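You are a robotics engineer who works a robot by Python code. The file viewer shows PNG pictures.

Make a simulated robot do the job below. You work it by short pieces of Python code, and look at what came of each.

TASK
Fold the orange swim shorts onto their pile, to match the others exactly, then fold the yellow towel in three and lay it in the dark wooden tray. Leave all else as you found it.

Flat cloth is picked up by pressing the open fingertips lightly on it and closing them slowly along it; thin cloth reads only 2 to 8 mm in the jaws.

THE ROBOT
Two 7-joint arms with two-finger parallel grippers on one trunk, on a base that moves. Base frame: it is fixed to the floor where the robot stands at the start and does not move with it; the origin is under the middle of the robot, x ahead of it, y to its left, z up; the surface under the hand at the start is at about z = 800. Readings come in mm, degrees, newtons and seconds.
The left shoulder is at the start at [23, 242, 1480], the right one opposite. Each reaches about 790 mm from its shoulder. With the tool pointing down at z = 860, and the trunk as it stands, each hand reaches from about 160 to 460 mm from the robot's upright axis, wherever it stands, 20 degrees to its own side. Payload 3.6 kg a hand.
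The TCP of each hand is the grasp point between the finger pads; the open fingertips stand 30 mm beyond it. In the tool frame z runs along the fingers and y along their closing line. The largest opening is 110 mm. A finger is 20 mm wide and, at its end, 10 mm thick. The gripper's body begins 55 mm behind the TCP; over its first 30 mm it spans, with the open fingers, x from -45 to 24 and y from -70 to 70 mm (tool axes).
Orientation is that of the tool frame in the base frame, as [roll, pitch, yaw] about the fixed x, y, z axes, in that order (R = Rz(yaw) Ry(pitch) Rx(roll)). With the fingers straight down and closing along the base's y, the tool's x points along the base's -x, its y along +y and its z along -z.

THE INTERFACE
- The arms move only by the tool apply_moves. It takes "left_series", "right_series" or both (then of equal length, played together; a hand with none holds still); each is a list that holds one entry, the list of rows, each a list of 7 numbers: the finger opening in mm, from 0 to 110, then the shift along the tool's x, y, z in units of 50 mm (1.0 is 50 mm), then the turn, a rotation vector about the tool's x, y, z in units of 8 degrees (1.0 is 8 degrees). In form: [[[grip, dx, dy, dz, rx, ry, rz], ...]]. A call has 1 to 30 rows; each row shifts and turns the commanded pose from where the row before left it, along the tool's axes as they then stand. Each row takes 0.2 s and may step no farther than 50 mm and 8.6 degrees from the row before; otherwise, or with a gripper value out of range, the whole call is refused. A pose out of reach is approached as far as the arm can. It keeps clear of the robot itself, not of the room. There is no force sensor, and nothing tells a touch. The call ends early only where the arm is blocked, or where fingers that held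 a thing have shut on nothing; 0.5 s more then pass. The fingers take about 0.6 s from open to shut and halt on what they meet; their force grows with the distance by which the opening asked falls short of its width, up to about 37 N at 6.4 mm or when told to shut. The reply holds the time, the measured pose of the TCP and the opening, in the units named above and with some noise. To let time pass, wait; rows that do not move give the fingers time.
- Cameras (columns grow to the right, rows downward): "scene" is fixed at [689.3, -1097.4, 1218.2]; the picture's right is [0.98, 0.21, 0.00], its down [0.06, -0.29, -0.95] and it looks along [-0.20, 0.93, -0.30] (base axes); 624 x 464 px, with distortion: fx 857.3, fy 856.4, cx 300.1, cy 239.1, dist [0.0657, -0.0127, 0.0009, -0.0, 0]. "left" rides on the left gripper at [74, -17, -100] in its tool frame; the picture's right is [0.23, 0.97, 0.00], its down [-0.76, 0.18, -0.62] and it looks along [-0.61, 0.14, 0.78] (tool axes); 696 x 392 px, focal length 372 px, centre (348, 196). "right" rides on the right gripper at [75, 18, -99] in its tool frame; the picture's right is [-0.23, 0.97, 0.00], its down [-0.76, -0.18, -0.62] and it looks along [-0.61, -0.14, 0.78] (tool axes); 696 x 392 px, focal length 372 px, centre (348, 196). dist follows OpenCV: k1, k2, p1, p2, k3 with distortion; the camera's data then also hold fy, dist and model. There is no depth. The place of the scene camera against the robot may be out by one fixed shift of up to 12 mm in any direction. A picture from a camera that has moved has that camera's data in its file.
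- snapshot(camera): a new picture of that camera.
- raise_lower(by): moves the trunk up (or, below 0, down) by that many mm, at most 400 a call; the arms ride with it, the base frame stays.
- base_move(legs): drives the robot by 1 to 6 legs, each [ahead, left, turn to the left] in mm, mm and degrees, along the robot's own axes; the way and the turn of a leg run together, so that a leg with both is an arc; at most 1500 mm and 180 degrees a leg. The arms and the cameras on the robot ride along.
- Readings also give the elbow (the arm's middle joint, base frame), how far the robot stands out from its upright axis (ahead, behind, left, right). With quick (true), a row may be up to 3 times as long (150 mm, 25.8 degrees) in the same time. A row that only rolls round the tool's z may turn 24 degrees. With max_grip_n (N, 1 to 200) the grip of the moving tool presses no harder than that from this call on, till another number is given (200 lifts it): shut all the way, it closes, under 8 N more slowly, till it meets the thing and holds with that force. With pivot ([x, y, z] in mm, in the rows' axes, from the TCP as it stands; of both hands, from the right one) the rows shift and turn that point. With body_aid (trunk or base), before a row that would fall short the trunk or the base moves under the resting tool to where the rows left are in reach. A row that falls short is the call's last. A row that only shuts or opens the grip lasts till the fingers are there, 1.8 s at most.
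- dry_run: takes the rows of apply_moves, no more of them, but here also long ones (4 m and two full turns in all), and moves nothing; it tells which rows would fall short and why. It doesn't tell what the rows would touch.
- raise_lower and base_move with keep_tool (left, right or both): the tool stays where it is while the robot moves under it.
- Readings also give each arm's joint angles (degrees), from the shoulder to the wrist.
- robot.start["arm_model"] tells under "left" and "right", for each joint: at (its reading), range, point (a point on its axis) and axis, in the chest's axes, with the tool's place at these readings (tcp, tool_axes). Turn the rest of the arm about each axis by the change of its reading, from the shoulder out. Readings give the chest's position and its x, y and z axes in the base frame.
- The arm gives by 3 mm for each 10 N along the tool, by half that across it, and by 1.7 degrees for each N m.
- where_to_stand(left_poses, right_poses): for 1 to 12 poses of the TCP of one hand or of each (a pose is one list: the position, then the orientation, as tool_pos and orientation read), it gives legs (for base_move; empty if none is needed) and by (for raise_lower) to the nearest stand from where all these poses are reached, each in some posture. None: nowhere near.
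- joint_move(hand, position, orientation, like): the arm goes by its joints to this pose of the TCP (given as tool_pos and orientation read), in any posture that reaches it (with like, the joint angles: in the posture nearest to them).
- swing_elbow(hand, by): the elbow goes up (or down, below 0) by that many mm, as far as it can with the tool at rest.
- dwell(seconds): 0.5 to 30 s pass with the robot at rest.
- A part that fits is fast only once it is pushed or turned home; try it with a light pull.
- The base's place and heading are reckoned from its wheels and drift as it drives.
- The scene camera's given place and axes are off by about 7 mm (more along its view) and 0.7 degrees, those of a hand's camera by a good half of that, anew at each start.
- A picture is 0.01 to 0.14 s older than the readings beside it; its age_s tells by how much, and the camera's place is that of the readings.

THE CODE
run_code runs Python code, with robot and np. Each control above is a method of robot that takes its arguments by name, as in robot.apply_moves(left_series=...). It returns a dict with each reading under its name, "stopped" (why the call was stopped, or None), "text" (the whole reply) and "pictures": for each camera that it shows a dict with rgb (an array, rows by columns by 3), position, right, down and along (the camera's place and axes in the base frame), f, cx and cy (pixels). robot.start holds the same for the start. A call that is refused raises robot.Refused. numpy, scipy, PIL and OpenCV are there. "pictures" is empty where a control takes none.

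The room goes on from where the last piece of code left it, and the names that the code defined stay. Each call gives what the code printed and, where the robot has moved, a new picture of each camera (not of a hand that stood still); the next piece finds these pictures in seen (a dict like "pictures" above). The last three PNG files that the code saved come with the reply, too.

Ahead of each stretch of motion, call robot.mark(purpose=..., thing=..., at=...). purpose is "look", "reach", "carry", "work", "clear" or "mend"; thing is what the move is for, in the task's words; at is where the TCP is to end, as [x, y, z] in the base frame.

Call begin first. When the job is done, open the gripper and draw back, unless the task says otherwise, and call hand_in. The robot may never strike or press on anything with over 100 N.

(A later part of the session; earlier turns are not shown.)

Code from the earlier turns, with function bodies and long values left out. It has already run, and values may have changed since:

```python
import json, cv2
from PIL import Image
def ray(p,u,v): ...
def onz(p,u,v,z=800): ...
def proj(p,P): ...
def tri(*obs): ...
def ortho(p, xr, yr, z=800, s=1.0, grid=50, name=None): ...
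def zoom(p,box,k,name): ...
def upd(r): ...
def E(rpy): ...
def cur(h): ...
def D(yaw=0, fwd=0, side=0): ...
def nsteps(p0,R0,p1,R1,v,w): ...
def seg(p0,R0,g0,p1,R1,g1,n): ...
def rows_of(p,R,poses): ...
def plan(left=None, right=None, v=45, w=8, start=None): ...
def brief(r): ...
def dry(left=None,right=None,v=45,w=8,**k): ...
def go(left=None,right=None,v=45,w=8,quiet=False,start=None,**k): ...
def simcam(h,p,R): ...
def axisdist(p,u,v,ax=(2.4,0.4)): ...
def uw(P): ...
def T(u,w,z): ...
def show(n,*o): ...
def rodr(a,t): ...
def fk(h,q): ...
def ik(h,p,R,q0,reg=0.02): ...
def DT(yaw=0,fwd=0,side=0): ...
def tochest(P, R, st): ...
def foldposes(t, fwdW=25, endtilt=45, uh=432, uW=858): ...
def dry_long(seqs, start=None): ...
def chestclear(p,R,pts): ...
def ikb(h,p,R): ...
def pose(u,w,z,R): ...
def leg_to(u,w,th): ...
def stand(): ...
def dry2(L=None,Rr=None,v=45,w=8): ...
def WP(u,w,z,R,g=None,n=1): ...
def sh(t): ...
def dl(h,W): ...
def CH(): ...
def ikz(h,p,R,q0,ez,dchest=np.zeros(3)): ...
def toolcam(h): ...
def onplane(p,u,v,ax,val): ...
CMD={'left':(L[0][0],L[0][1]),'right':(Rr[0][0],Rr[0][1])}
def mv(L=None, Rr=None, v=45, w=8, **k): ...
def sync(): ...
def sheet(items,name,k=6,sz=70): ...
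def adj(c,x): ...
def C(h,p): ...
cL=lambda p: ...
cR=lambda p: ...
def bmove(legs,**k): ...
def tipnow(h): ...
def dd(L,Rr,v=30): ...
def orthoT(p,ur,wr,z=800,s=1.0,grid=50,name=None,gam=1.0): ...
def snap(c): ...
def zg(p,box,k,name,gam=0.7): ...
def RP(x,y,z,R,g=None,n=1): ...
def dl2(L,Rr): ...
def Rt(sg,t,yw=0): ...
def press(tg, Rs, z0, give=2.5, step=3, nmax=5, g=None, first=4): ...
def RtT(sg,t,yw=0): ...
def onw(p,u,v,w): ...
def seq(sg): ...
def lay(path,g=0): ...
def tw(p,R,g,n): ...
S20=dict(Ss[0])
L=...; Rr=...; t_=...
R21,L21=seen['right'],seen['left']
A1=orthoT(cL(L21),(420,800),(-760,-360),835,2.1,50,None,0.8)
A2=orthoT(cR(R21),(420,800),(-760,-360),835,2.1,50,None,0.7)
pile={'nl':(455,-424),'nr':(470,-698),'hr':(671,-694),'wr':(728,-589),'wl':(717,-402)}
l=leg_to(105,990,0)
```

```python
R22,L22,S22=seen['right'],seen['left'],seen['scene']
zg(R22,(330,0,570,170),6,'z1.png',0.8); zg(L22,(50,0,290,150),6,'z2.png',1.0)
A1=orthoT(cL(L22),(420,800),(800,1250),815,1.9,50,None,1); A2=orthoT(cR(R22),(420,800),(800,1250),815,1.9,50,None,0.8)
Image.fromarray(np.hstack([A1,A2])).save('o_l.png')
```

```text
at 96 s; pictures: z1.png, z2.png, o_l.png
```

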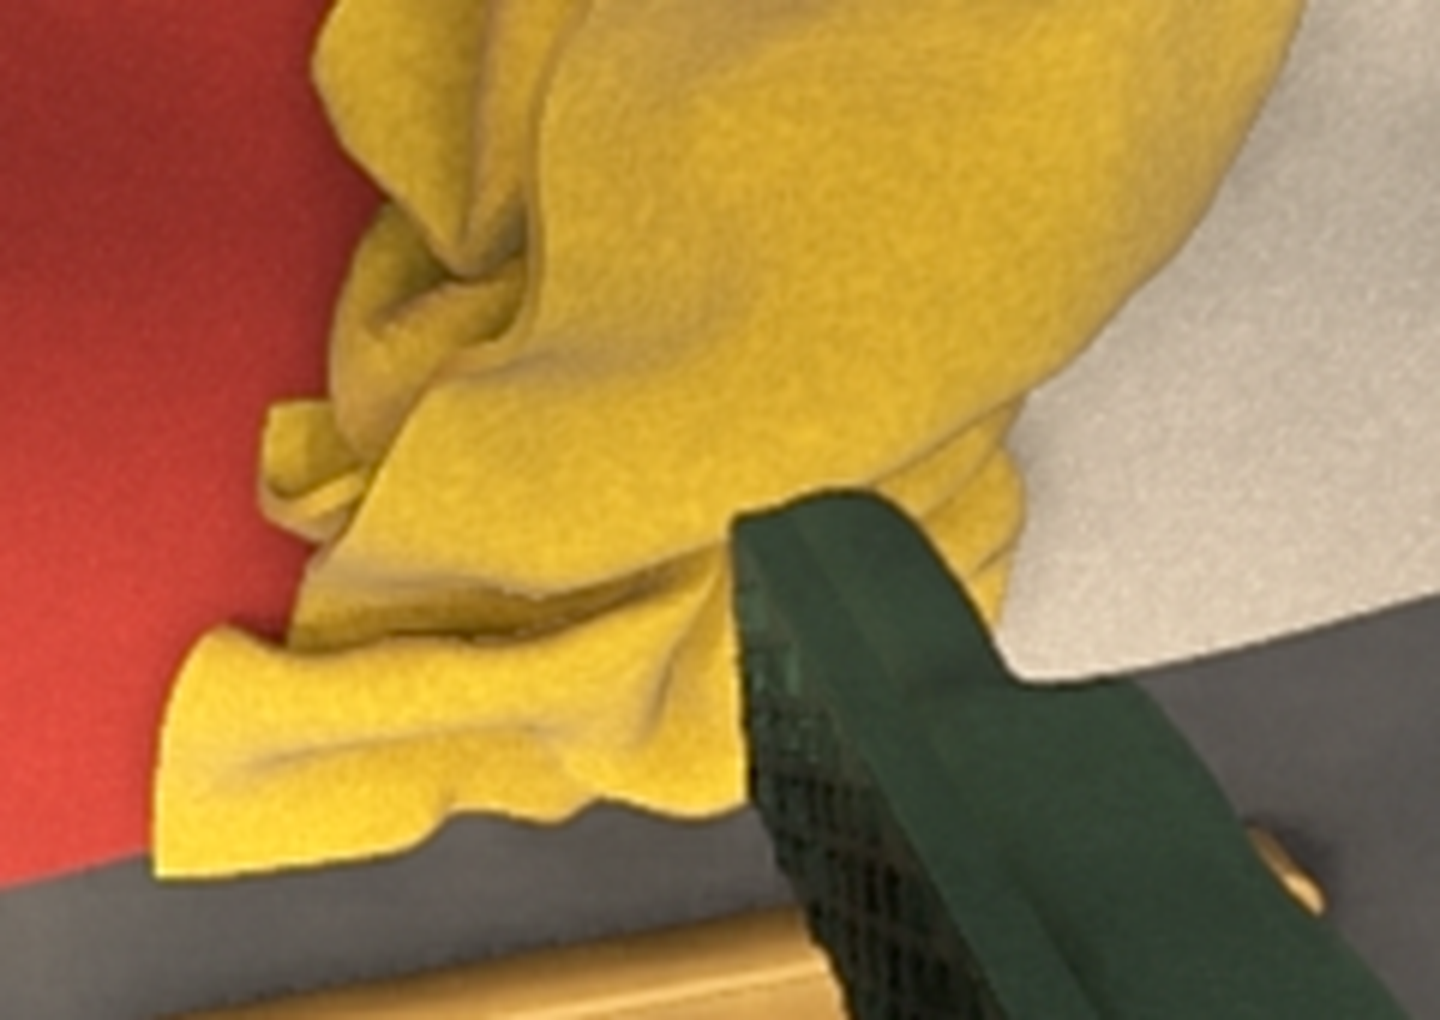

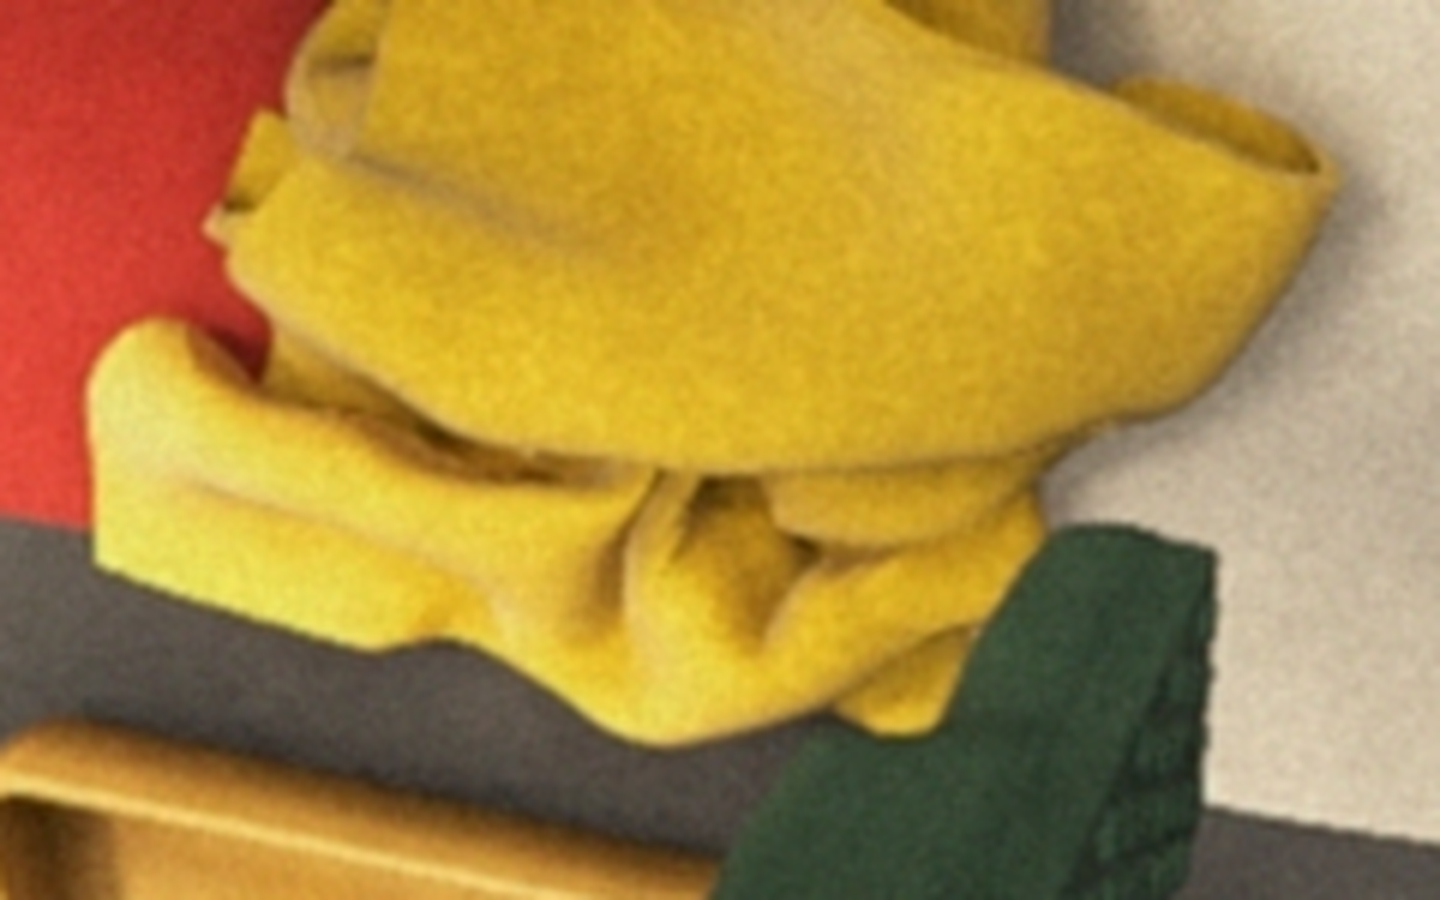

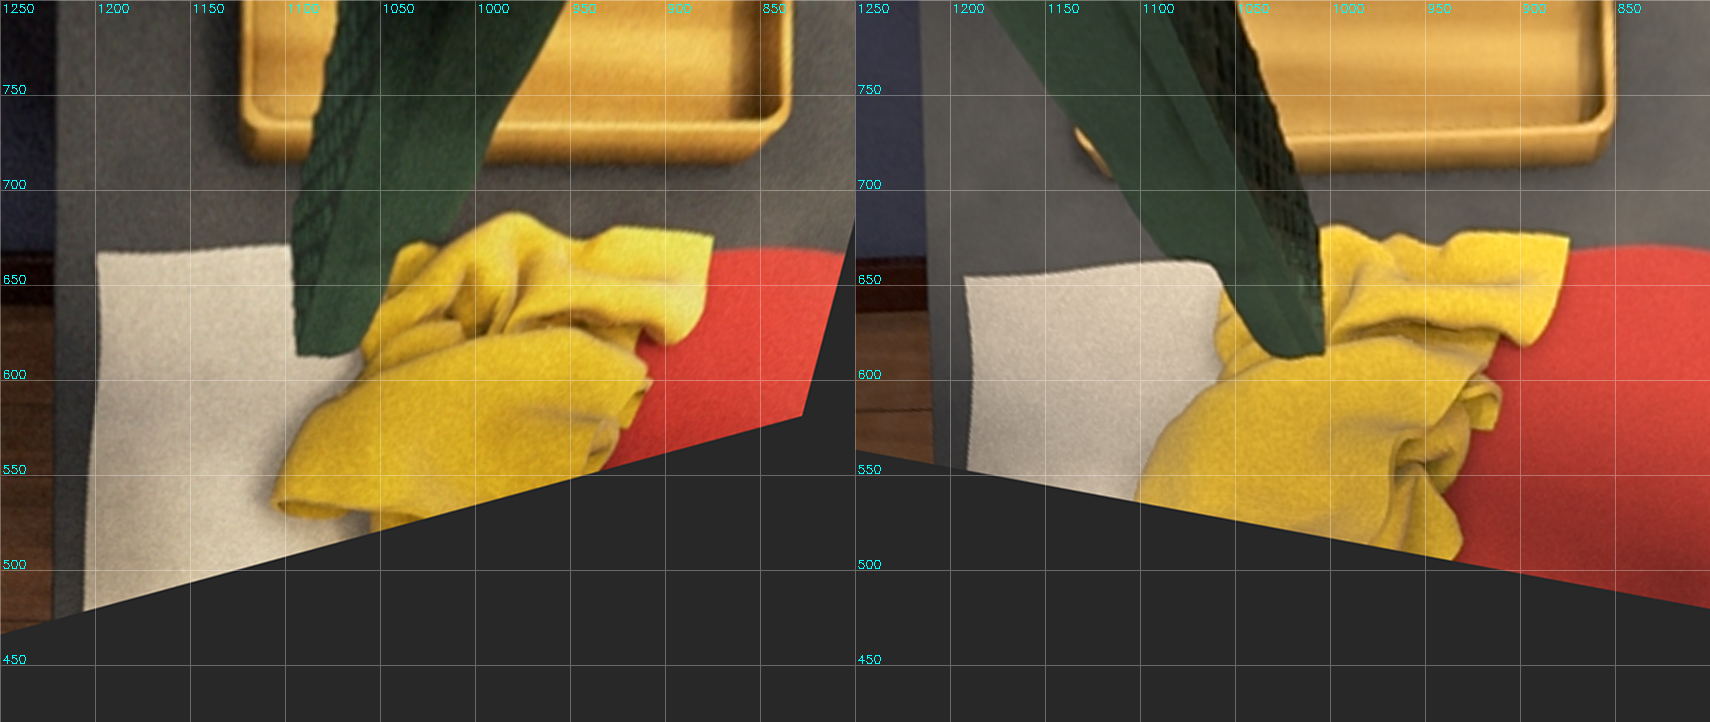

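```python
show('cornerA',(cR(R22),356,146.5),(cL(L22),66,94)); show('cornerC',(cR(R22),375,67.5),(cL(L22),93,19)); show('white corner',(cR(R22),610,91),(cL(L22),327,148)); show('tray rim',(cR(R22),349,183),(cL(L22),44,132))
L=[WP(425,1035,1010,DT(0,0),110)]; Rr=[WP(560,815,1000,DT(0,0),100)]
t_=dd(L,Rr,40); print(t_)
if 'every row' in t_: r=mv(L,Rr,v=40)
```

```text
cornerA [843.7 714.9 814.3] [0.1, 0.1] uw [676.6 874.7 814.3]
cornerC [756.  774.9 806.6] [0.9, 0.9] uw [578.4 915.1 806.6]
white corner [ 899.3 1035.2  809.2] [4.9, 4.9] uw [ 664.4 1199.6  809.2]
tray rim [880.4 689.8 841.6] [1.6, 1.6] uw [717.7 857.8 841.6]
5 every row is in reach
t 97.6 stopped None
  left tip uw [ 423.7 1034.4 1010.6] err [-1.2 -0.8  0.6] 0.5 gap 109.9 elbow [ 439. 1322. 1242.] q [ 108.   14.  -91.  116.  133. -105.  132.]
  right tip uw [558.2 814.6 998.1] err [-1.6 -0.4 -1.9] 0.6 gap 99.6 elbow [ 398.  576. 1184.] q [  96.   47.  -82.  106.  132. -120.  102.]
at 98 s; pictures: scene, right, left
```

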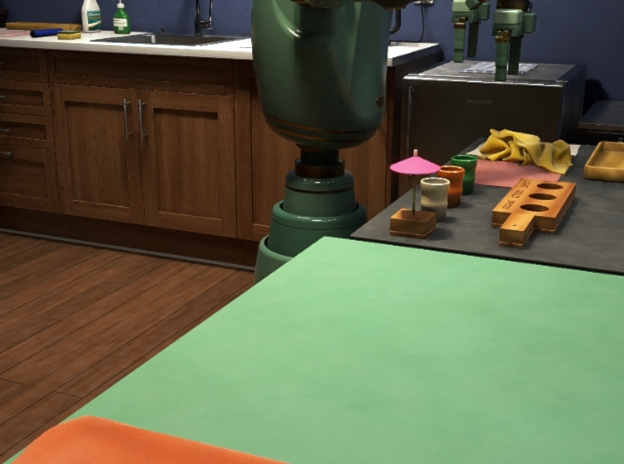

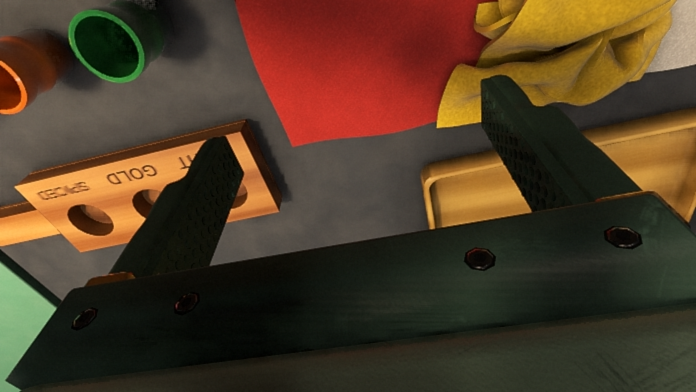

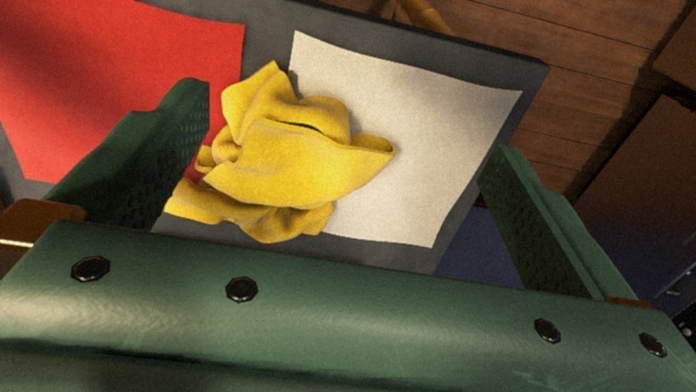

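```python
def avg(c,n=5):
    X=[snap(c) for i in range(n)]; p=dict(X[0]); p['rgb']=np.mean([x['rgb'].astype(float) for x in X],0).round().astype(np.uint8); return p
def zs(p,box,k,name,amt=1.5,gam=1.0,ticks=True):
    a=cv2.resize(p['rgb'][box[1]:box[3],box[0]:box[2]].astype(np.float32),None,fx=k,fy=k,interpolation=cv2.INTER_CUBIC)
    a=np.clip(a+amt*(cv2.GaussianBlur(a,(0,0),k*0.4)-cv2.GaussianBlur(a,(0,0),k*3)),0,255); a=(255*(a/255)**gam).astype(np.uint8).copy()
    if ticks:
        for u in range((box[0]//20+1)*20,box[2],20): x=int((u-box[0]+.5)*k); cv2.line(a,(x,0),(x,8),(0,255,255),1); cv2.putText(a,str(u),(x+2,18),0,0.4,(0,255,255),1)
        for v in range((box[1]//20+1)*20,box[3],20): y=int((v-box[1]+.5)*k); cv2.line(a,(0,y),(8,y),(0,255,255),1); cv2.putText(a,str(v),(10,y+4),0,0.4,(0,255,255),1)
    Image.fromarray(a).save(name)
L23,R23=avg('left'),avg('right',3)
zs(L23,(155,45,405,255),6,'z1.png'); zs(R23,(425,0,696,140),5.5,'z2.png',gam=0.8); zs(S20,(465,120,585,185),12,'z3.png',1.0)
```

```text
at 98 s; pictures: z1.png, z2.png, z3.png
```

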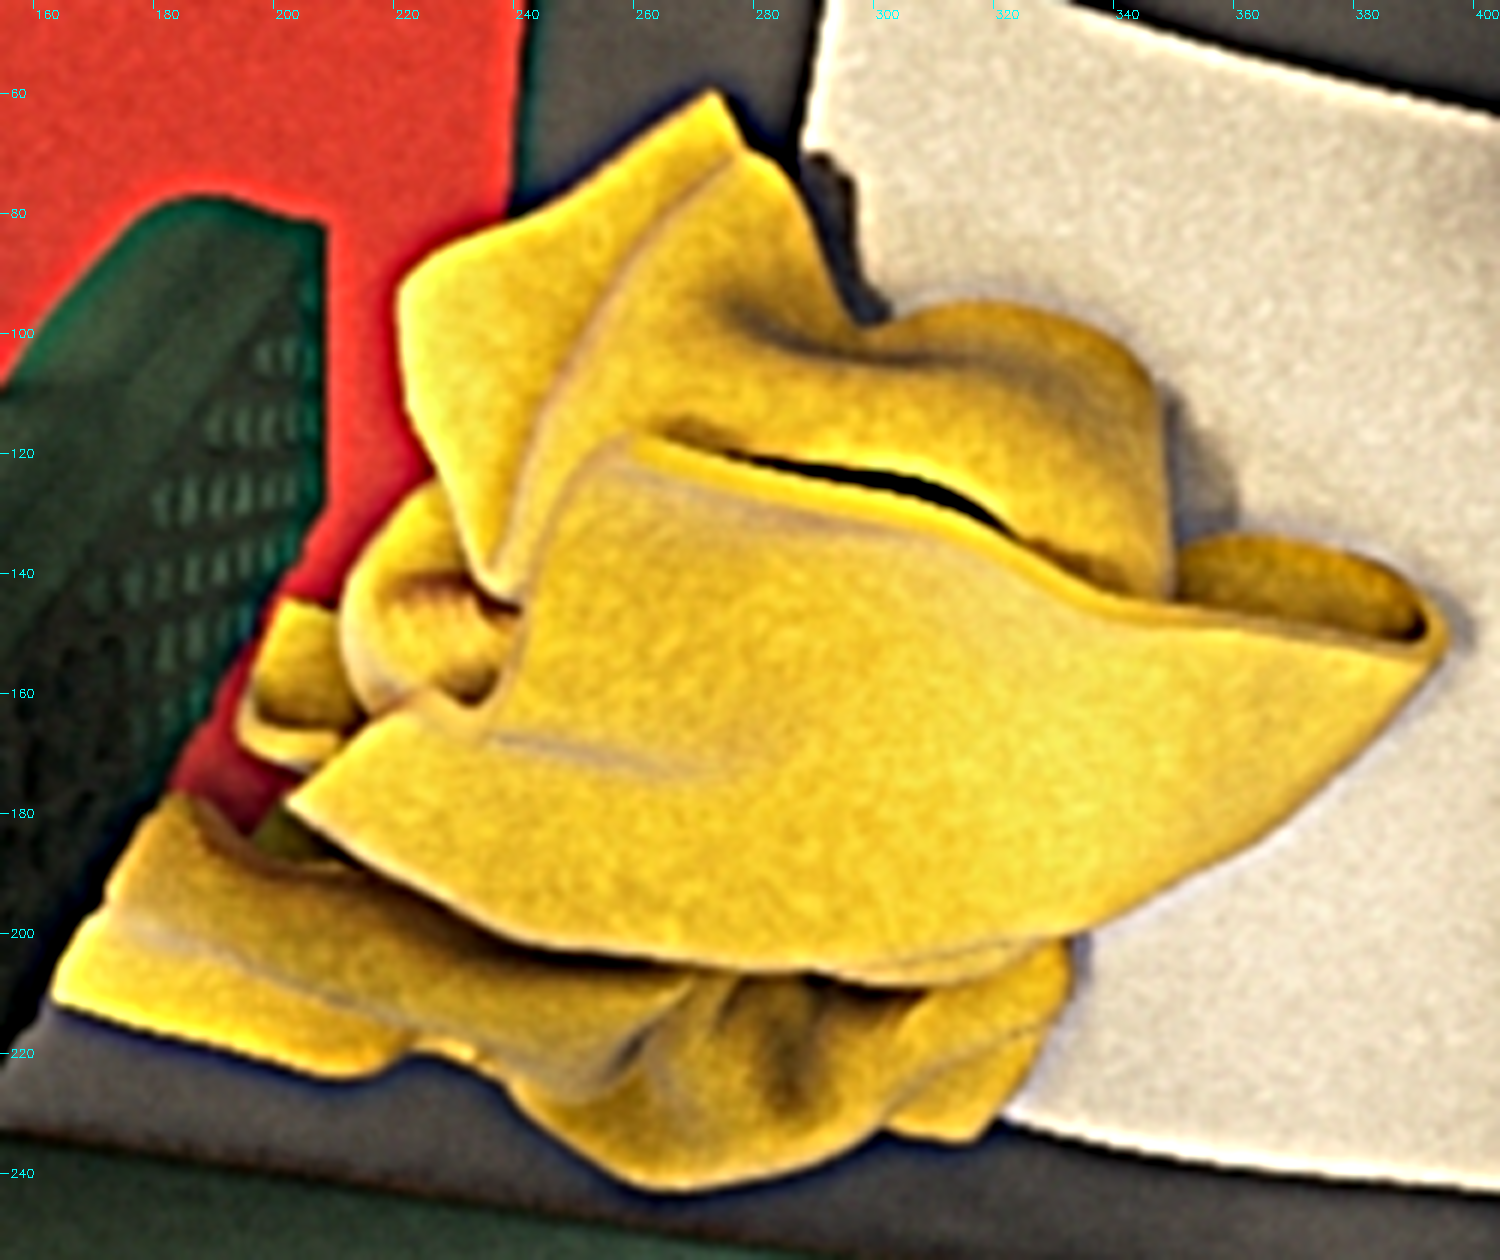

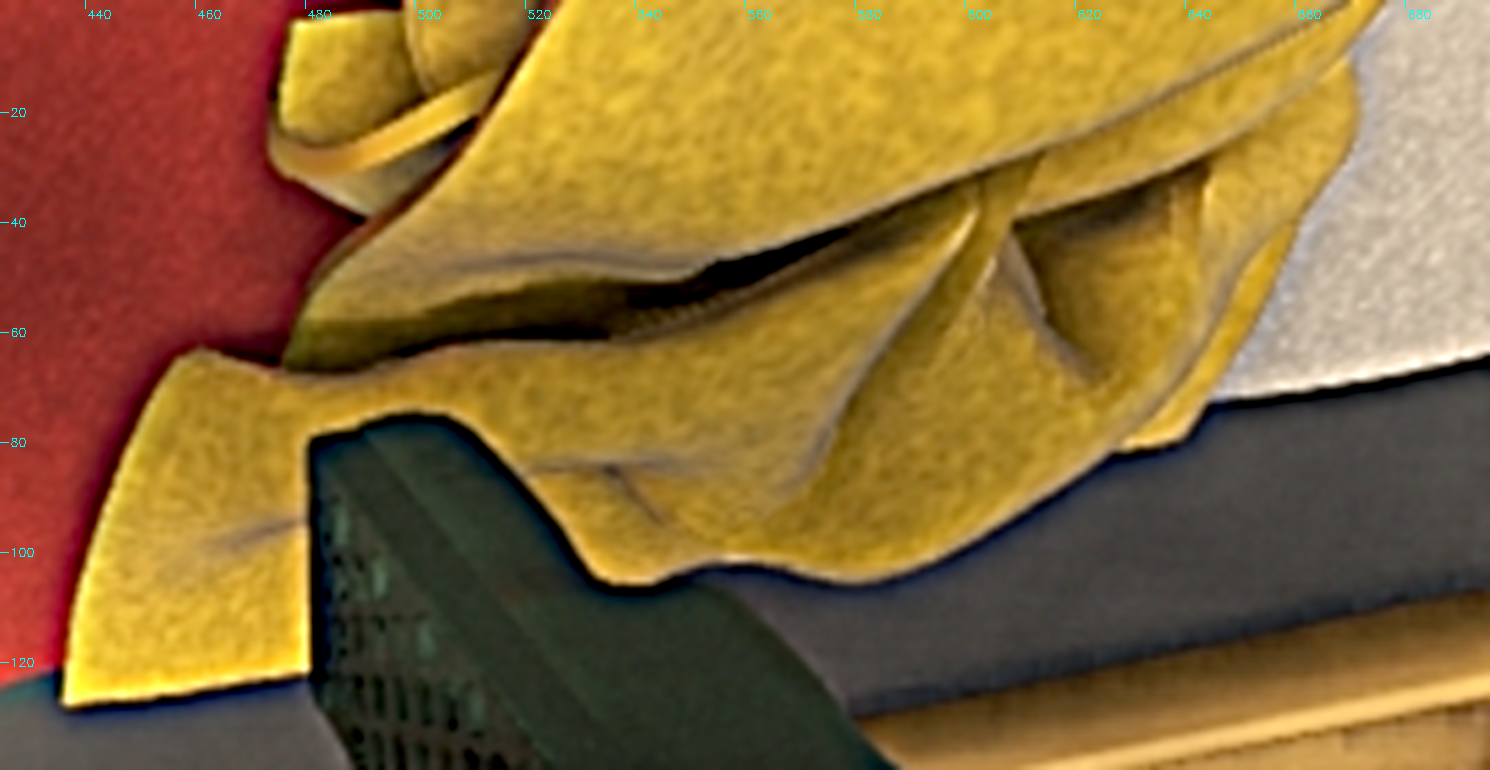

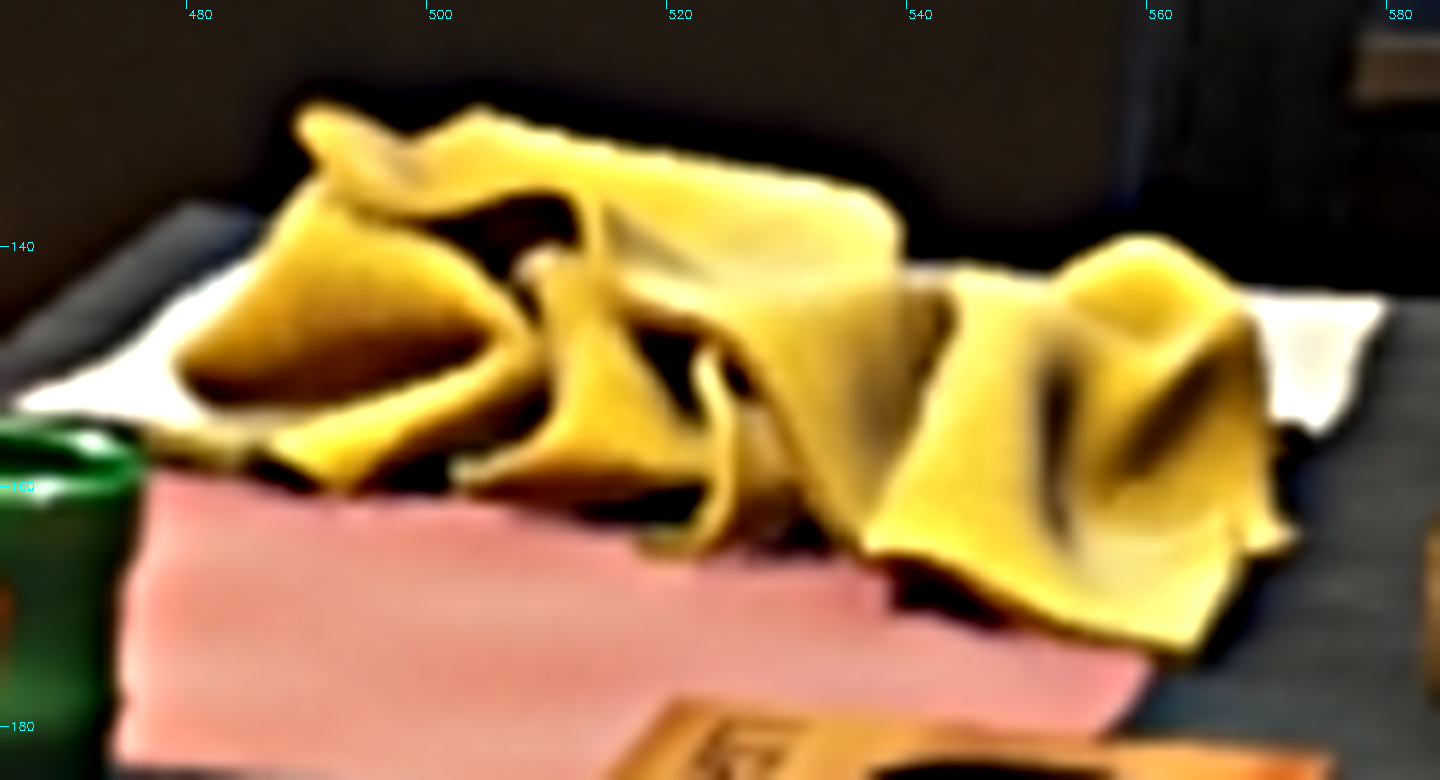

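```python
a=cL(L23); b=cR(R23)
show('A',(a,163,211),(b,436,127)); show('C',(a,202,144),(b,477,4)); show('hump',(a,183,177),(b,461,63))
show('left loop',(a,395,151),(cL(L22),272,30)); show('edge kink',(a,236,165),(cR(R22),416,57)); show('white far corner',(a,432,247),(cL(L22),327,148)); show('red far corner',(b,292,146),(a,25,181))
for z in(850,860,870): print(z,'B',uw(onz(a,258,117,z)))
# scene camera, corrected on the known points
for n,uv,P in(('A',(563.5,173.5),(676.6,874.7,814)),('C',(517.5,165),(578.4,915,806.6))): print(n,uv,proj(S20,T(*P)).round(1))
for z in(850,860,870): print(z,proj(S20,onz(a,258,117,z)).round(1))
```

```text
A [836.5 714.3 816.8] [0.9, 0.9] uw [669.7 872.6 816.8]
C [752.  774.8 808.5] [2.0, 2.0] uw [574.5 914.2 808.5]
hump [786.9 750.3 818.6] [1.3, 1.3] uw [613.7 897.5 818.6]
left loop [755.1 971.3 816.2] [0.6, 0.6] uw [ 536.7 1107.1  816.2]
edge kink [743.4 822.6 860. ] [1.4, 1.4] uw [556.1 959.2 860. ]
white far corner [ 909.4 1034.5  801.7] [0.1, 0.1] uw [ 674.4 1201.   801.7]
red far corner [795.9 581.7 818. ] [0.1, 0.1] uw [657.6 734.5 818. ]
850 B [511.1 974.3 850. ]
860 B [505.7 975.8 860. ]
870 B [500.2 977.2 870. ]
A (563.5, 173.5) [557.5 174. ]
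C (517.5, 165) [512.7 169.3]
850 [488.8 142.3]
860 [486.7 137.6]
870 [484.7 132.8]
at 98 s; pictures: none, as the robot has not moved
```

```python
L=[WP(465,1015,975,DT(-45),75),WP(500,997,930,DT(-90),50)]; Rr=[WP(610,845,950,DT(90),75),WP(652,886,880,DT(180),50)]
rows,_=plan(L,Rr,45,8.4,CMD); r=robot.dry_run(**{h+'_series':[x] for h,x in rows.items()}); print(len(rows['left']),r['text'])
if 'every row' in r['text']:
    robot.mark(purpose='reach',thing='yellow towel',at=list(T(652,888,836).round()))
    r=mv(L,Rr,w=8.4)
```

```text
22 every row is in reach
t 102.5 stopped None
  left tip uw [498.3 995.2 929.2] err [-1.4 -1.9 -0.8] 0.5 gap 48.9 elbow [ 436. 1272. 1097.] q [  80.    5.  -77.   94.  119. -128.   39.]
  right tip uw [649.2 885.5 878.4] err [-2.5 -0.5 -1.6] 0.6 gap 49.4 elbow [ 420.  725. 1027.] q [  63.   15.  -43.   74.   99. -140.  -87.]
at 103 s; pictures: scene, right, left
```

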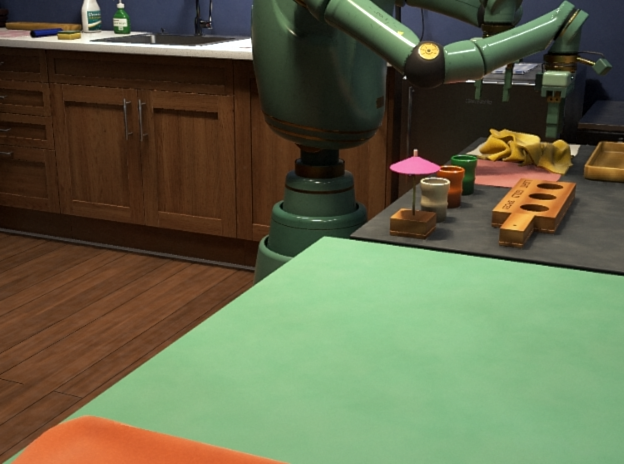

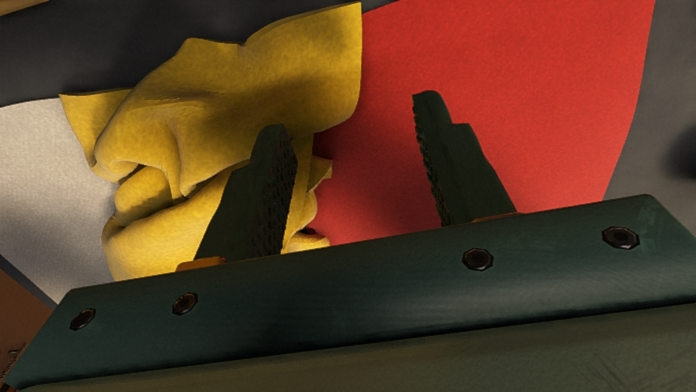

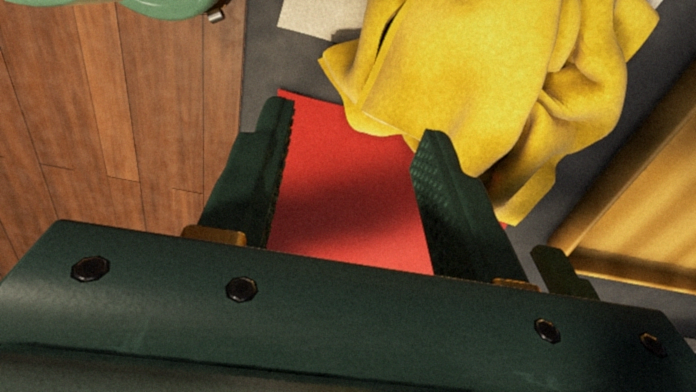

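```python
L24,R24=avg('left',4),avg('right',3)
zs(L24,(300,0,560,200),5.5,'z1.png',1.2); zs(R24,(50,0,380,260),4.4,'z2.png',0.8,0.7)
```

```text
at 103 s; pictures: z1.png, z2.png
```

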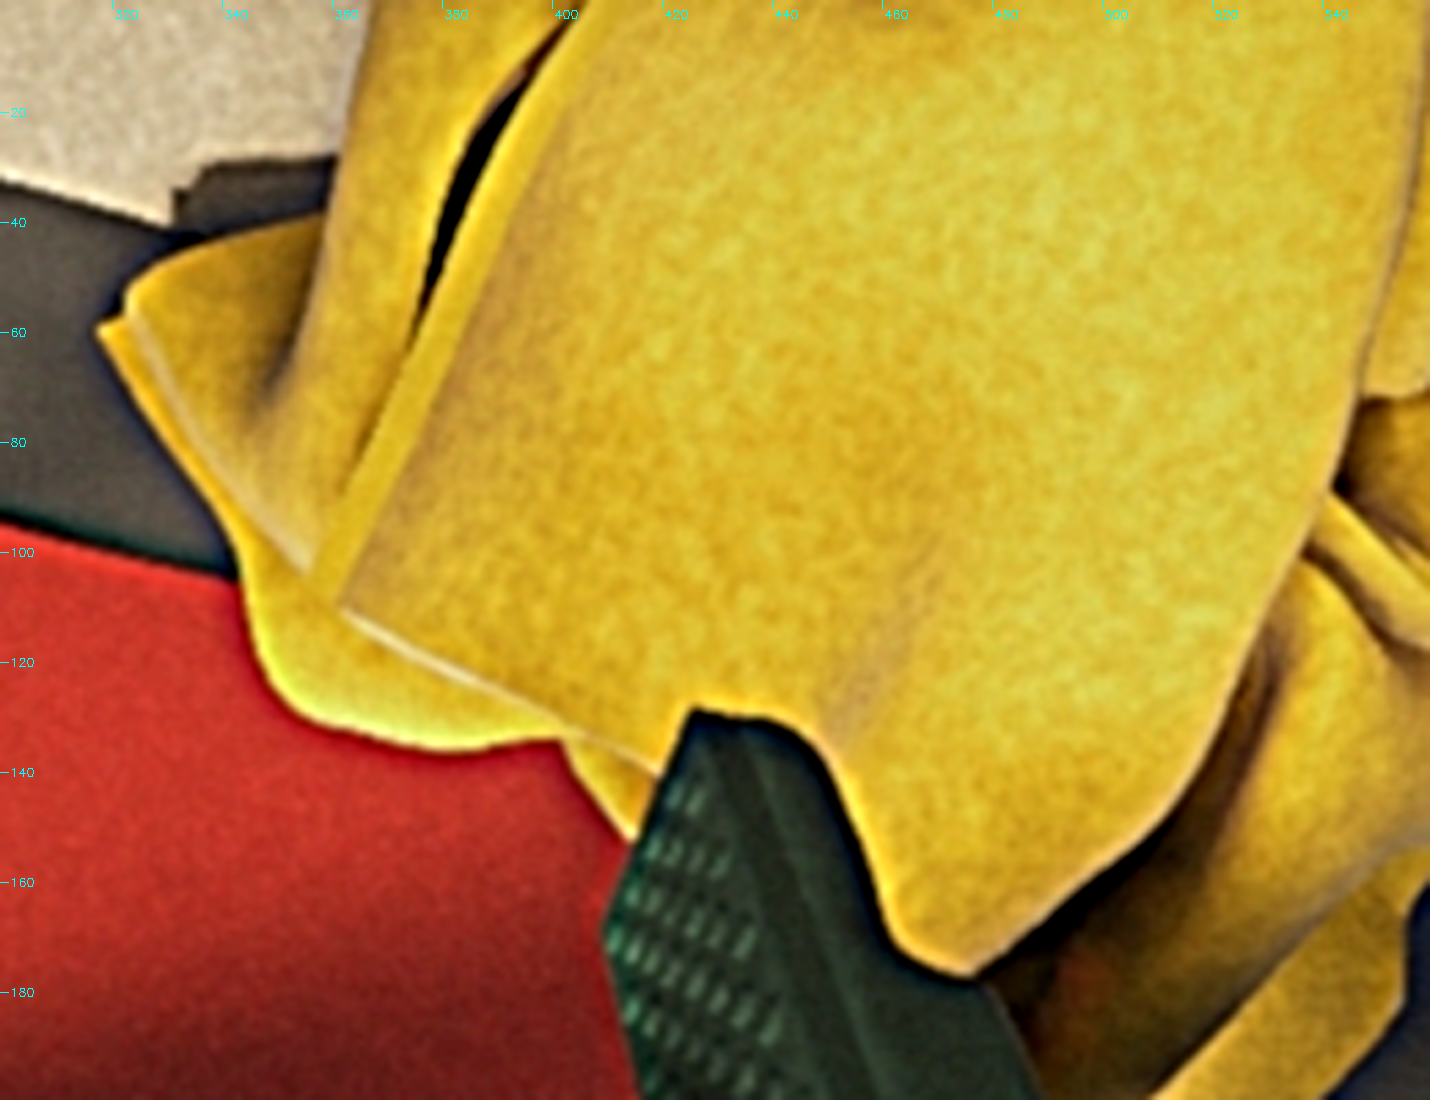

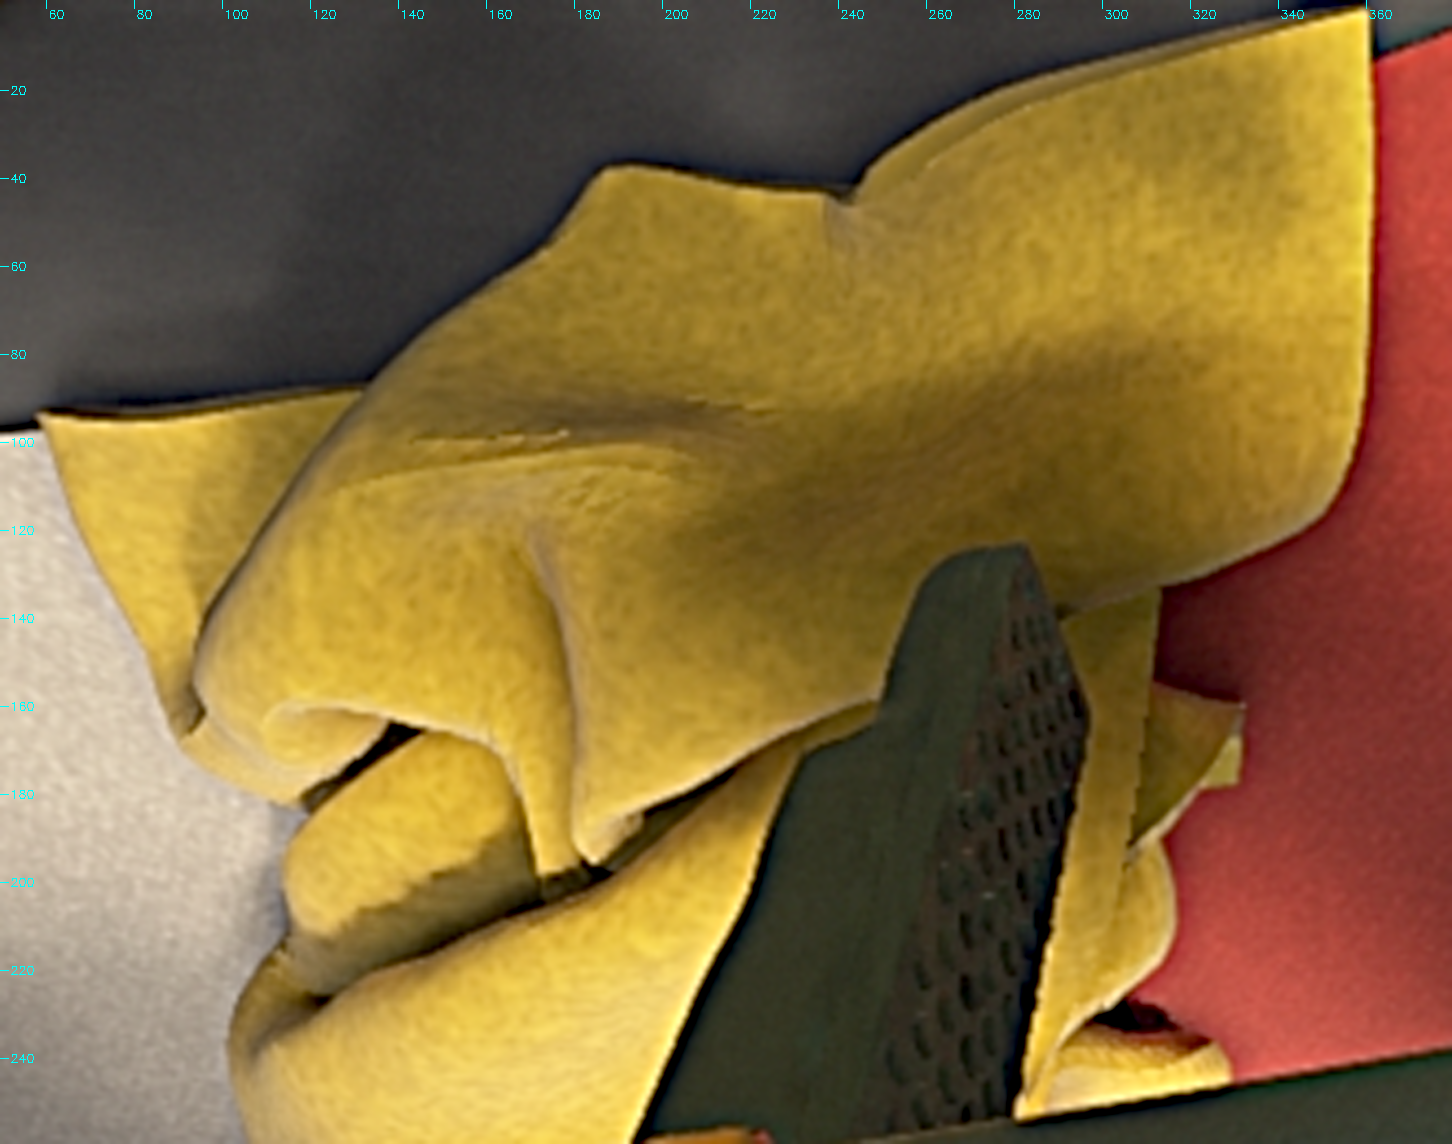

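```python
a2=cL(L24); b2=cR(R24)
show('B top',(a,258.5,121),(a2,362,110)); show('B low',(a,259,117),(a2,357,104))
show('tip below',(a,273.5,59.5),(a2,318,59)); show('fold below',(a,278,69),(a2,323,53)); show('slit end',(a,323,133),(a2,402,2))
show('A',(b,436,127),(b2,360.5,1.5)); show('A',(cR(R22),356,146.5),(b2,360.5,1.5)); show('hump',(b,461,63),(b2,350,117)); show('D',(b2,59,93),(a2,660,14)); show('pleat',(b,475,67),(b2,313,133))
show('top edge bend',(a,202,178),(a2,475,177))
for z in(803,): print('red edge',uw(onz(b2,362,13,z)),uw(onz(b2,400,0,z)))
for z in(812,816): print('short edge',[tuple(float(x) for x in uw(onz(b2,u,v,z))[:2]) for u,v in((361,2),(362,40),(360,80),(356,105))])
for z in(862,868): print('near edge',[tuple(float(x) for x in uw(onz(a2,u,v,z))[:2]) for u,v in((362,110),(382,65),(405,12))],'right edge',uw(onz(a2,400,130,z)))
```

```text
B top [698.9 850.  864.7] [0.4, 0.4] uw [506.9 976.7 864.7]
B low [696.5 851.  861.4] [0.5, 0.5] uw [504.3 977.2 861.4]
tip below [670.4 856.2 802.2] [0.1, 0.1] uw [477.7 976.9 802.2]
fold below [674.8 862.2 812. ] [1.2, 1.2] uw [480.8 983.7 812. ]
slit end [717.3 901.1 849.7] [0.0, 0.0] uw [ 514.3 1030.5  849.7]
A [844.7 713.2 800.9] [1.0, 1.0] uw [678.  873.2 800.9]
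A [846.6 712.7 808.7] [1.1, 1.1] uw [679.9 873.1 808.7]
hump [790.7 747.2 805.5] [4.2, 4.2] uw [618.1 895.3 805.5]
D [877.1 888.  808.1] [2.6, 2.6] uw [ 673.3 1051.   808.1]
pleat [795.5 762.2 816.5] [2.3, 2.3] uw [619.6 910.9 816.5]
top edge bend [794.7 766.9 810.8] [0.4, 0.4] uw [617.9 915.4 810.8]
red edge [673.2 872.6 803. ] [674.8 852.9 803. ]
short edge [(680.2, 871.9), (663.0, 874.9), (642.7, 880.2), (628.8, 885.4)]
short edge [(681.1, 871.9), (664.2, 874.8), (644.3, 880.0), (630.7, 885.1)]
near edge [(507.5, 975.1), (511.4, 1002.0), (515.1, 1028.7)] right edge [532.2 967.9 862. ]
near edge [(506.7, 977.9), (510.5, 1003.9), (514.0, 1029.8)] right edge [530.6 970.9 868. ]
at 103 s; pictures: none, as the robot has not moved
```

```python
from scipy.interpolate import interp1d
def match(p1,poly1,p2,uv2):
    P=np.array(poly1,float); f=interp1d(np.linspace(0,1,len(P)),P,axis=0)
    best=min((tri((p1,*f(t)),(p2,*uv2))[1][0],t) for t in np.linspace(0,1,120)); return uw(tri((p1,*f(best[1])),(p2,*uv2))[0]),best[0]
ridge=[(278,69),(262,85),(250,103),(243,122),(238,140)]
for uv in((323,53),(332,72),(343,88),(356,102)): print(uv,match(a,ridge,a2,uv))
slit=[(262,116),(280,120),(300,123),(313,126),(323,132)]
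for uv in((365,84),(375,58),(380,35),(390,16)): print('under slit',uv,match(a,slit,a2,uv))
lip=[(259,118),(280,123),(300,128),(313,130),(323,134)]
for uv in((368,84),(378,58),(386,36),(394,18)): print('lip low',uv,match(a,lip,a2,uv))
for uv in((380,120),(400,130),(418,140)): print('right edge',uv,match(a,[(258,120),(250,126),(244,140),(242,155),(236,165)],a2,uv))
```

```text
(323, 53) (array([480.8, 983.7, 812. ]), 1.2)
(332, 72) (array([488. , 976.7, 819.1]), 0.1)
(343, 88) (array([496.8, 970.2, 824.9]), 0.1)
(356, 102) (array([506.7, 965.1, 830.7]), 0.1)
under slit (365, 84) (array([506.2, 987.9, 856.5]), 0.1)
under slit (375, 58) (array([ 508.3, 1001.6,  852. ]), 0.0)
under slit (380, 35) (array([ 507.5, 1013.7,  852.8]), 0.0)
under slit (390, 16) (array([ 510.5, 1022.9,  849.2]), 0.0)
lip low (368, 84) (array([507.4, 989.3, 859.1]), 0.1)
lip low (378, 58) (array([ 509.1, 1003.5,  857.3]), 0.1)
lip low (386, 36) (array([ 510.3, 1014.7,  855.8]), 0.0)
lip low (394, 18) (array([ 512.3, 1023. ,  852.1]), 0.0)
right edge (380, 120) (array([520.3, 968.5, 855.9]), 0.0)
right edge (400, 130) (array([533.8, 964.9, 855.9]), 0.0)
right edge (418, 140) (array([544. , 965. , 863.8]), 0.1)
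at 103 s; pictures: none, as the robot has not moved
```

```python
RB=DT(-60); RAa=DT(180,0,2)
L=[WP(514,983,890,RB,46,3),WP(514,983,851,RB,46,4)]; Rr=[WP(653,888,840,RAa,50,3),WP(653,888,809,RAa,50,4)]
t_=dd(L,Rr); print(t_)
if 'every row' in t_:
    r=mv(L,Rr,v=30)
    zz=press({'right':(653,888)},{'right':RAa},{'right':805},give=1.5,step=2.5,first=1)
```

```text
8 every row is in reach
t 104.6 stopped None
  left tip uw [511.9 981.6 850.3] err [-1.9 -1.3 -0.7] 0.4 gap 45.9 elbow [ 422. 1257. 1058.] q [  73.    3.  -81.   85.  104. -117.   56.]
  right tip uw [649.8 888.3 807.5] err [-2.9  0.3 -1.5] 0.7 gap 49.4 elbow [ 408.  742. 1003.] q [  58.   12.  -44.   67.   83. -126. -100.]
t 105.1 stopped None
  right tip uw [649.8 888.1 803.6] err [-2.8  0.1 -1.4] 0.6 gap 49.4 elbow [ 406.  743. 1003.] q [  58.   12.  -44.   66.   82. -125. -101.]
   z {'right': 805} give {'right': np.float64(0.1)}
t 105.6 stopped None
  right tip uw [649.8 888.2 802.4] err [-3.   0.1 -0.1] 0.6 gap 49.4 elbow [ 406.  743. 1002.] q [  58.   12.  -44.   66.   82. -124. -101.]
   z {'right': 802.5} give {'right': np.float64(1.4)}
at 106 s; pictures: scene, right, left
```

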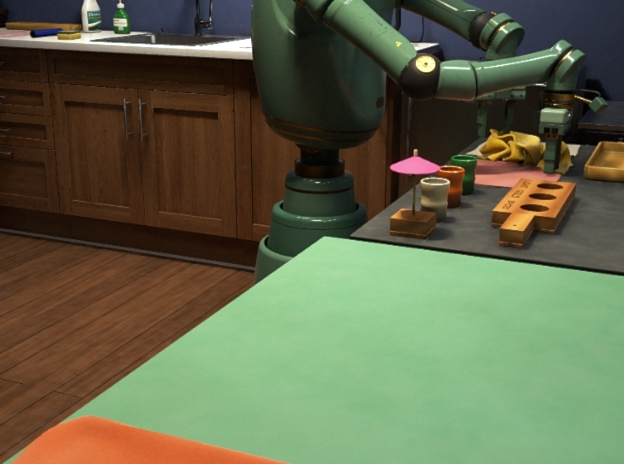

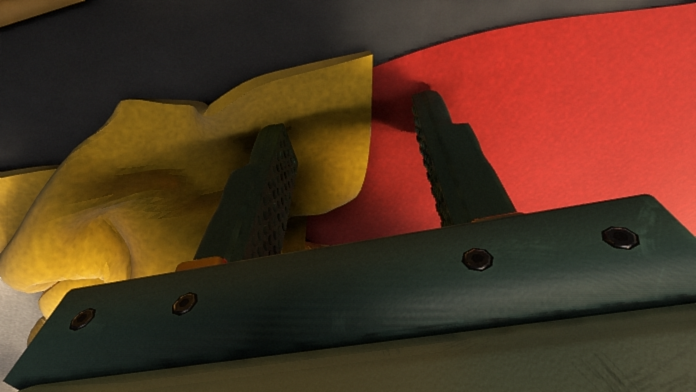

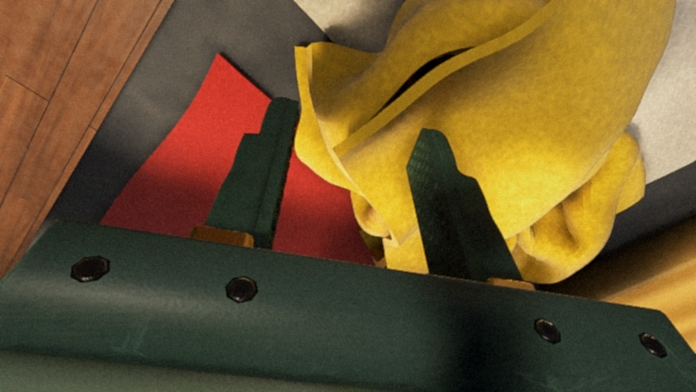

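```python
L25,R25=avg('left',3),seen['right']
zs(L25,(250,40,520,280),5,'z1.png',1.0); zs(R25,(240,30,480,240),5,'z2.png',0.6,0.6)
a3=cL(L25)
show('B top',(a3,339,156),(a,258.5,121)); show('B top',(a3,339,156),(a2,362,110))
show('A',(cR(R25),373,54),(b,436,127))
```

```text
B top [700.2 849.6 862.2] [0.3, 0.3] uw [508.3 976.6 862.2]
B top [699.2 850.8 866. ] [0.6, 0.6] uw [507.  977.6 866. ]
A [844.4 713.5 801.6] [0.6, 0.6] uw [677.6 873.5 801.6]
at 106 s; pictures: z1.png, z2.png
```

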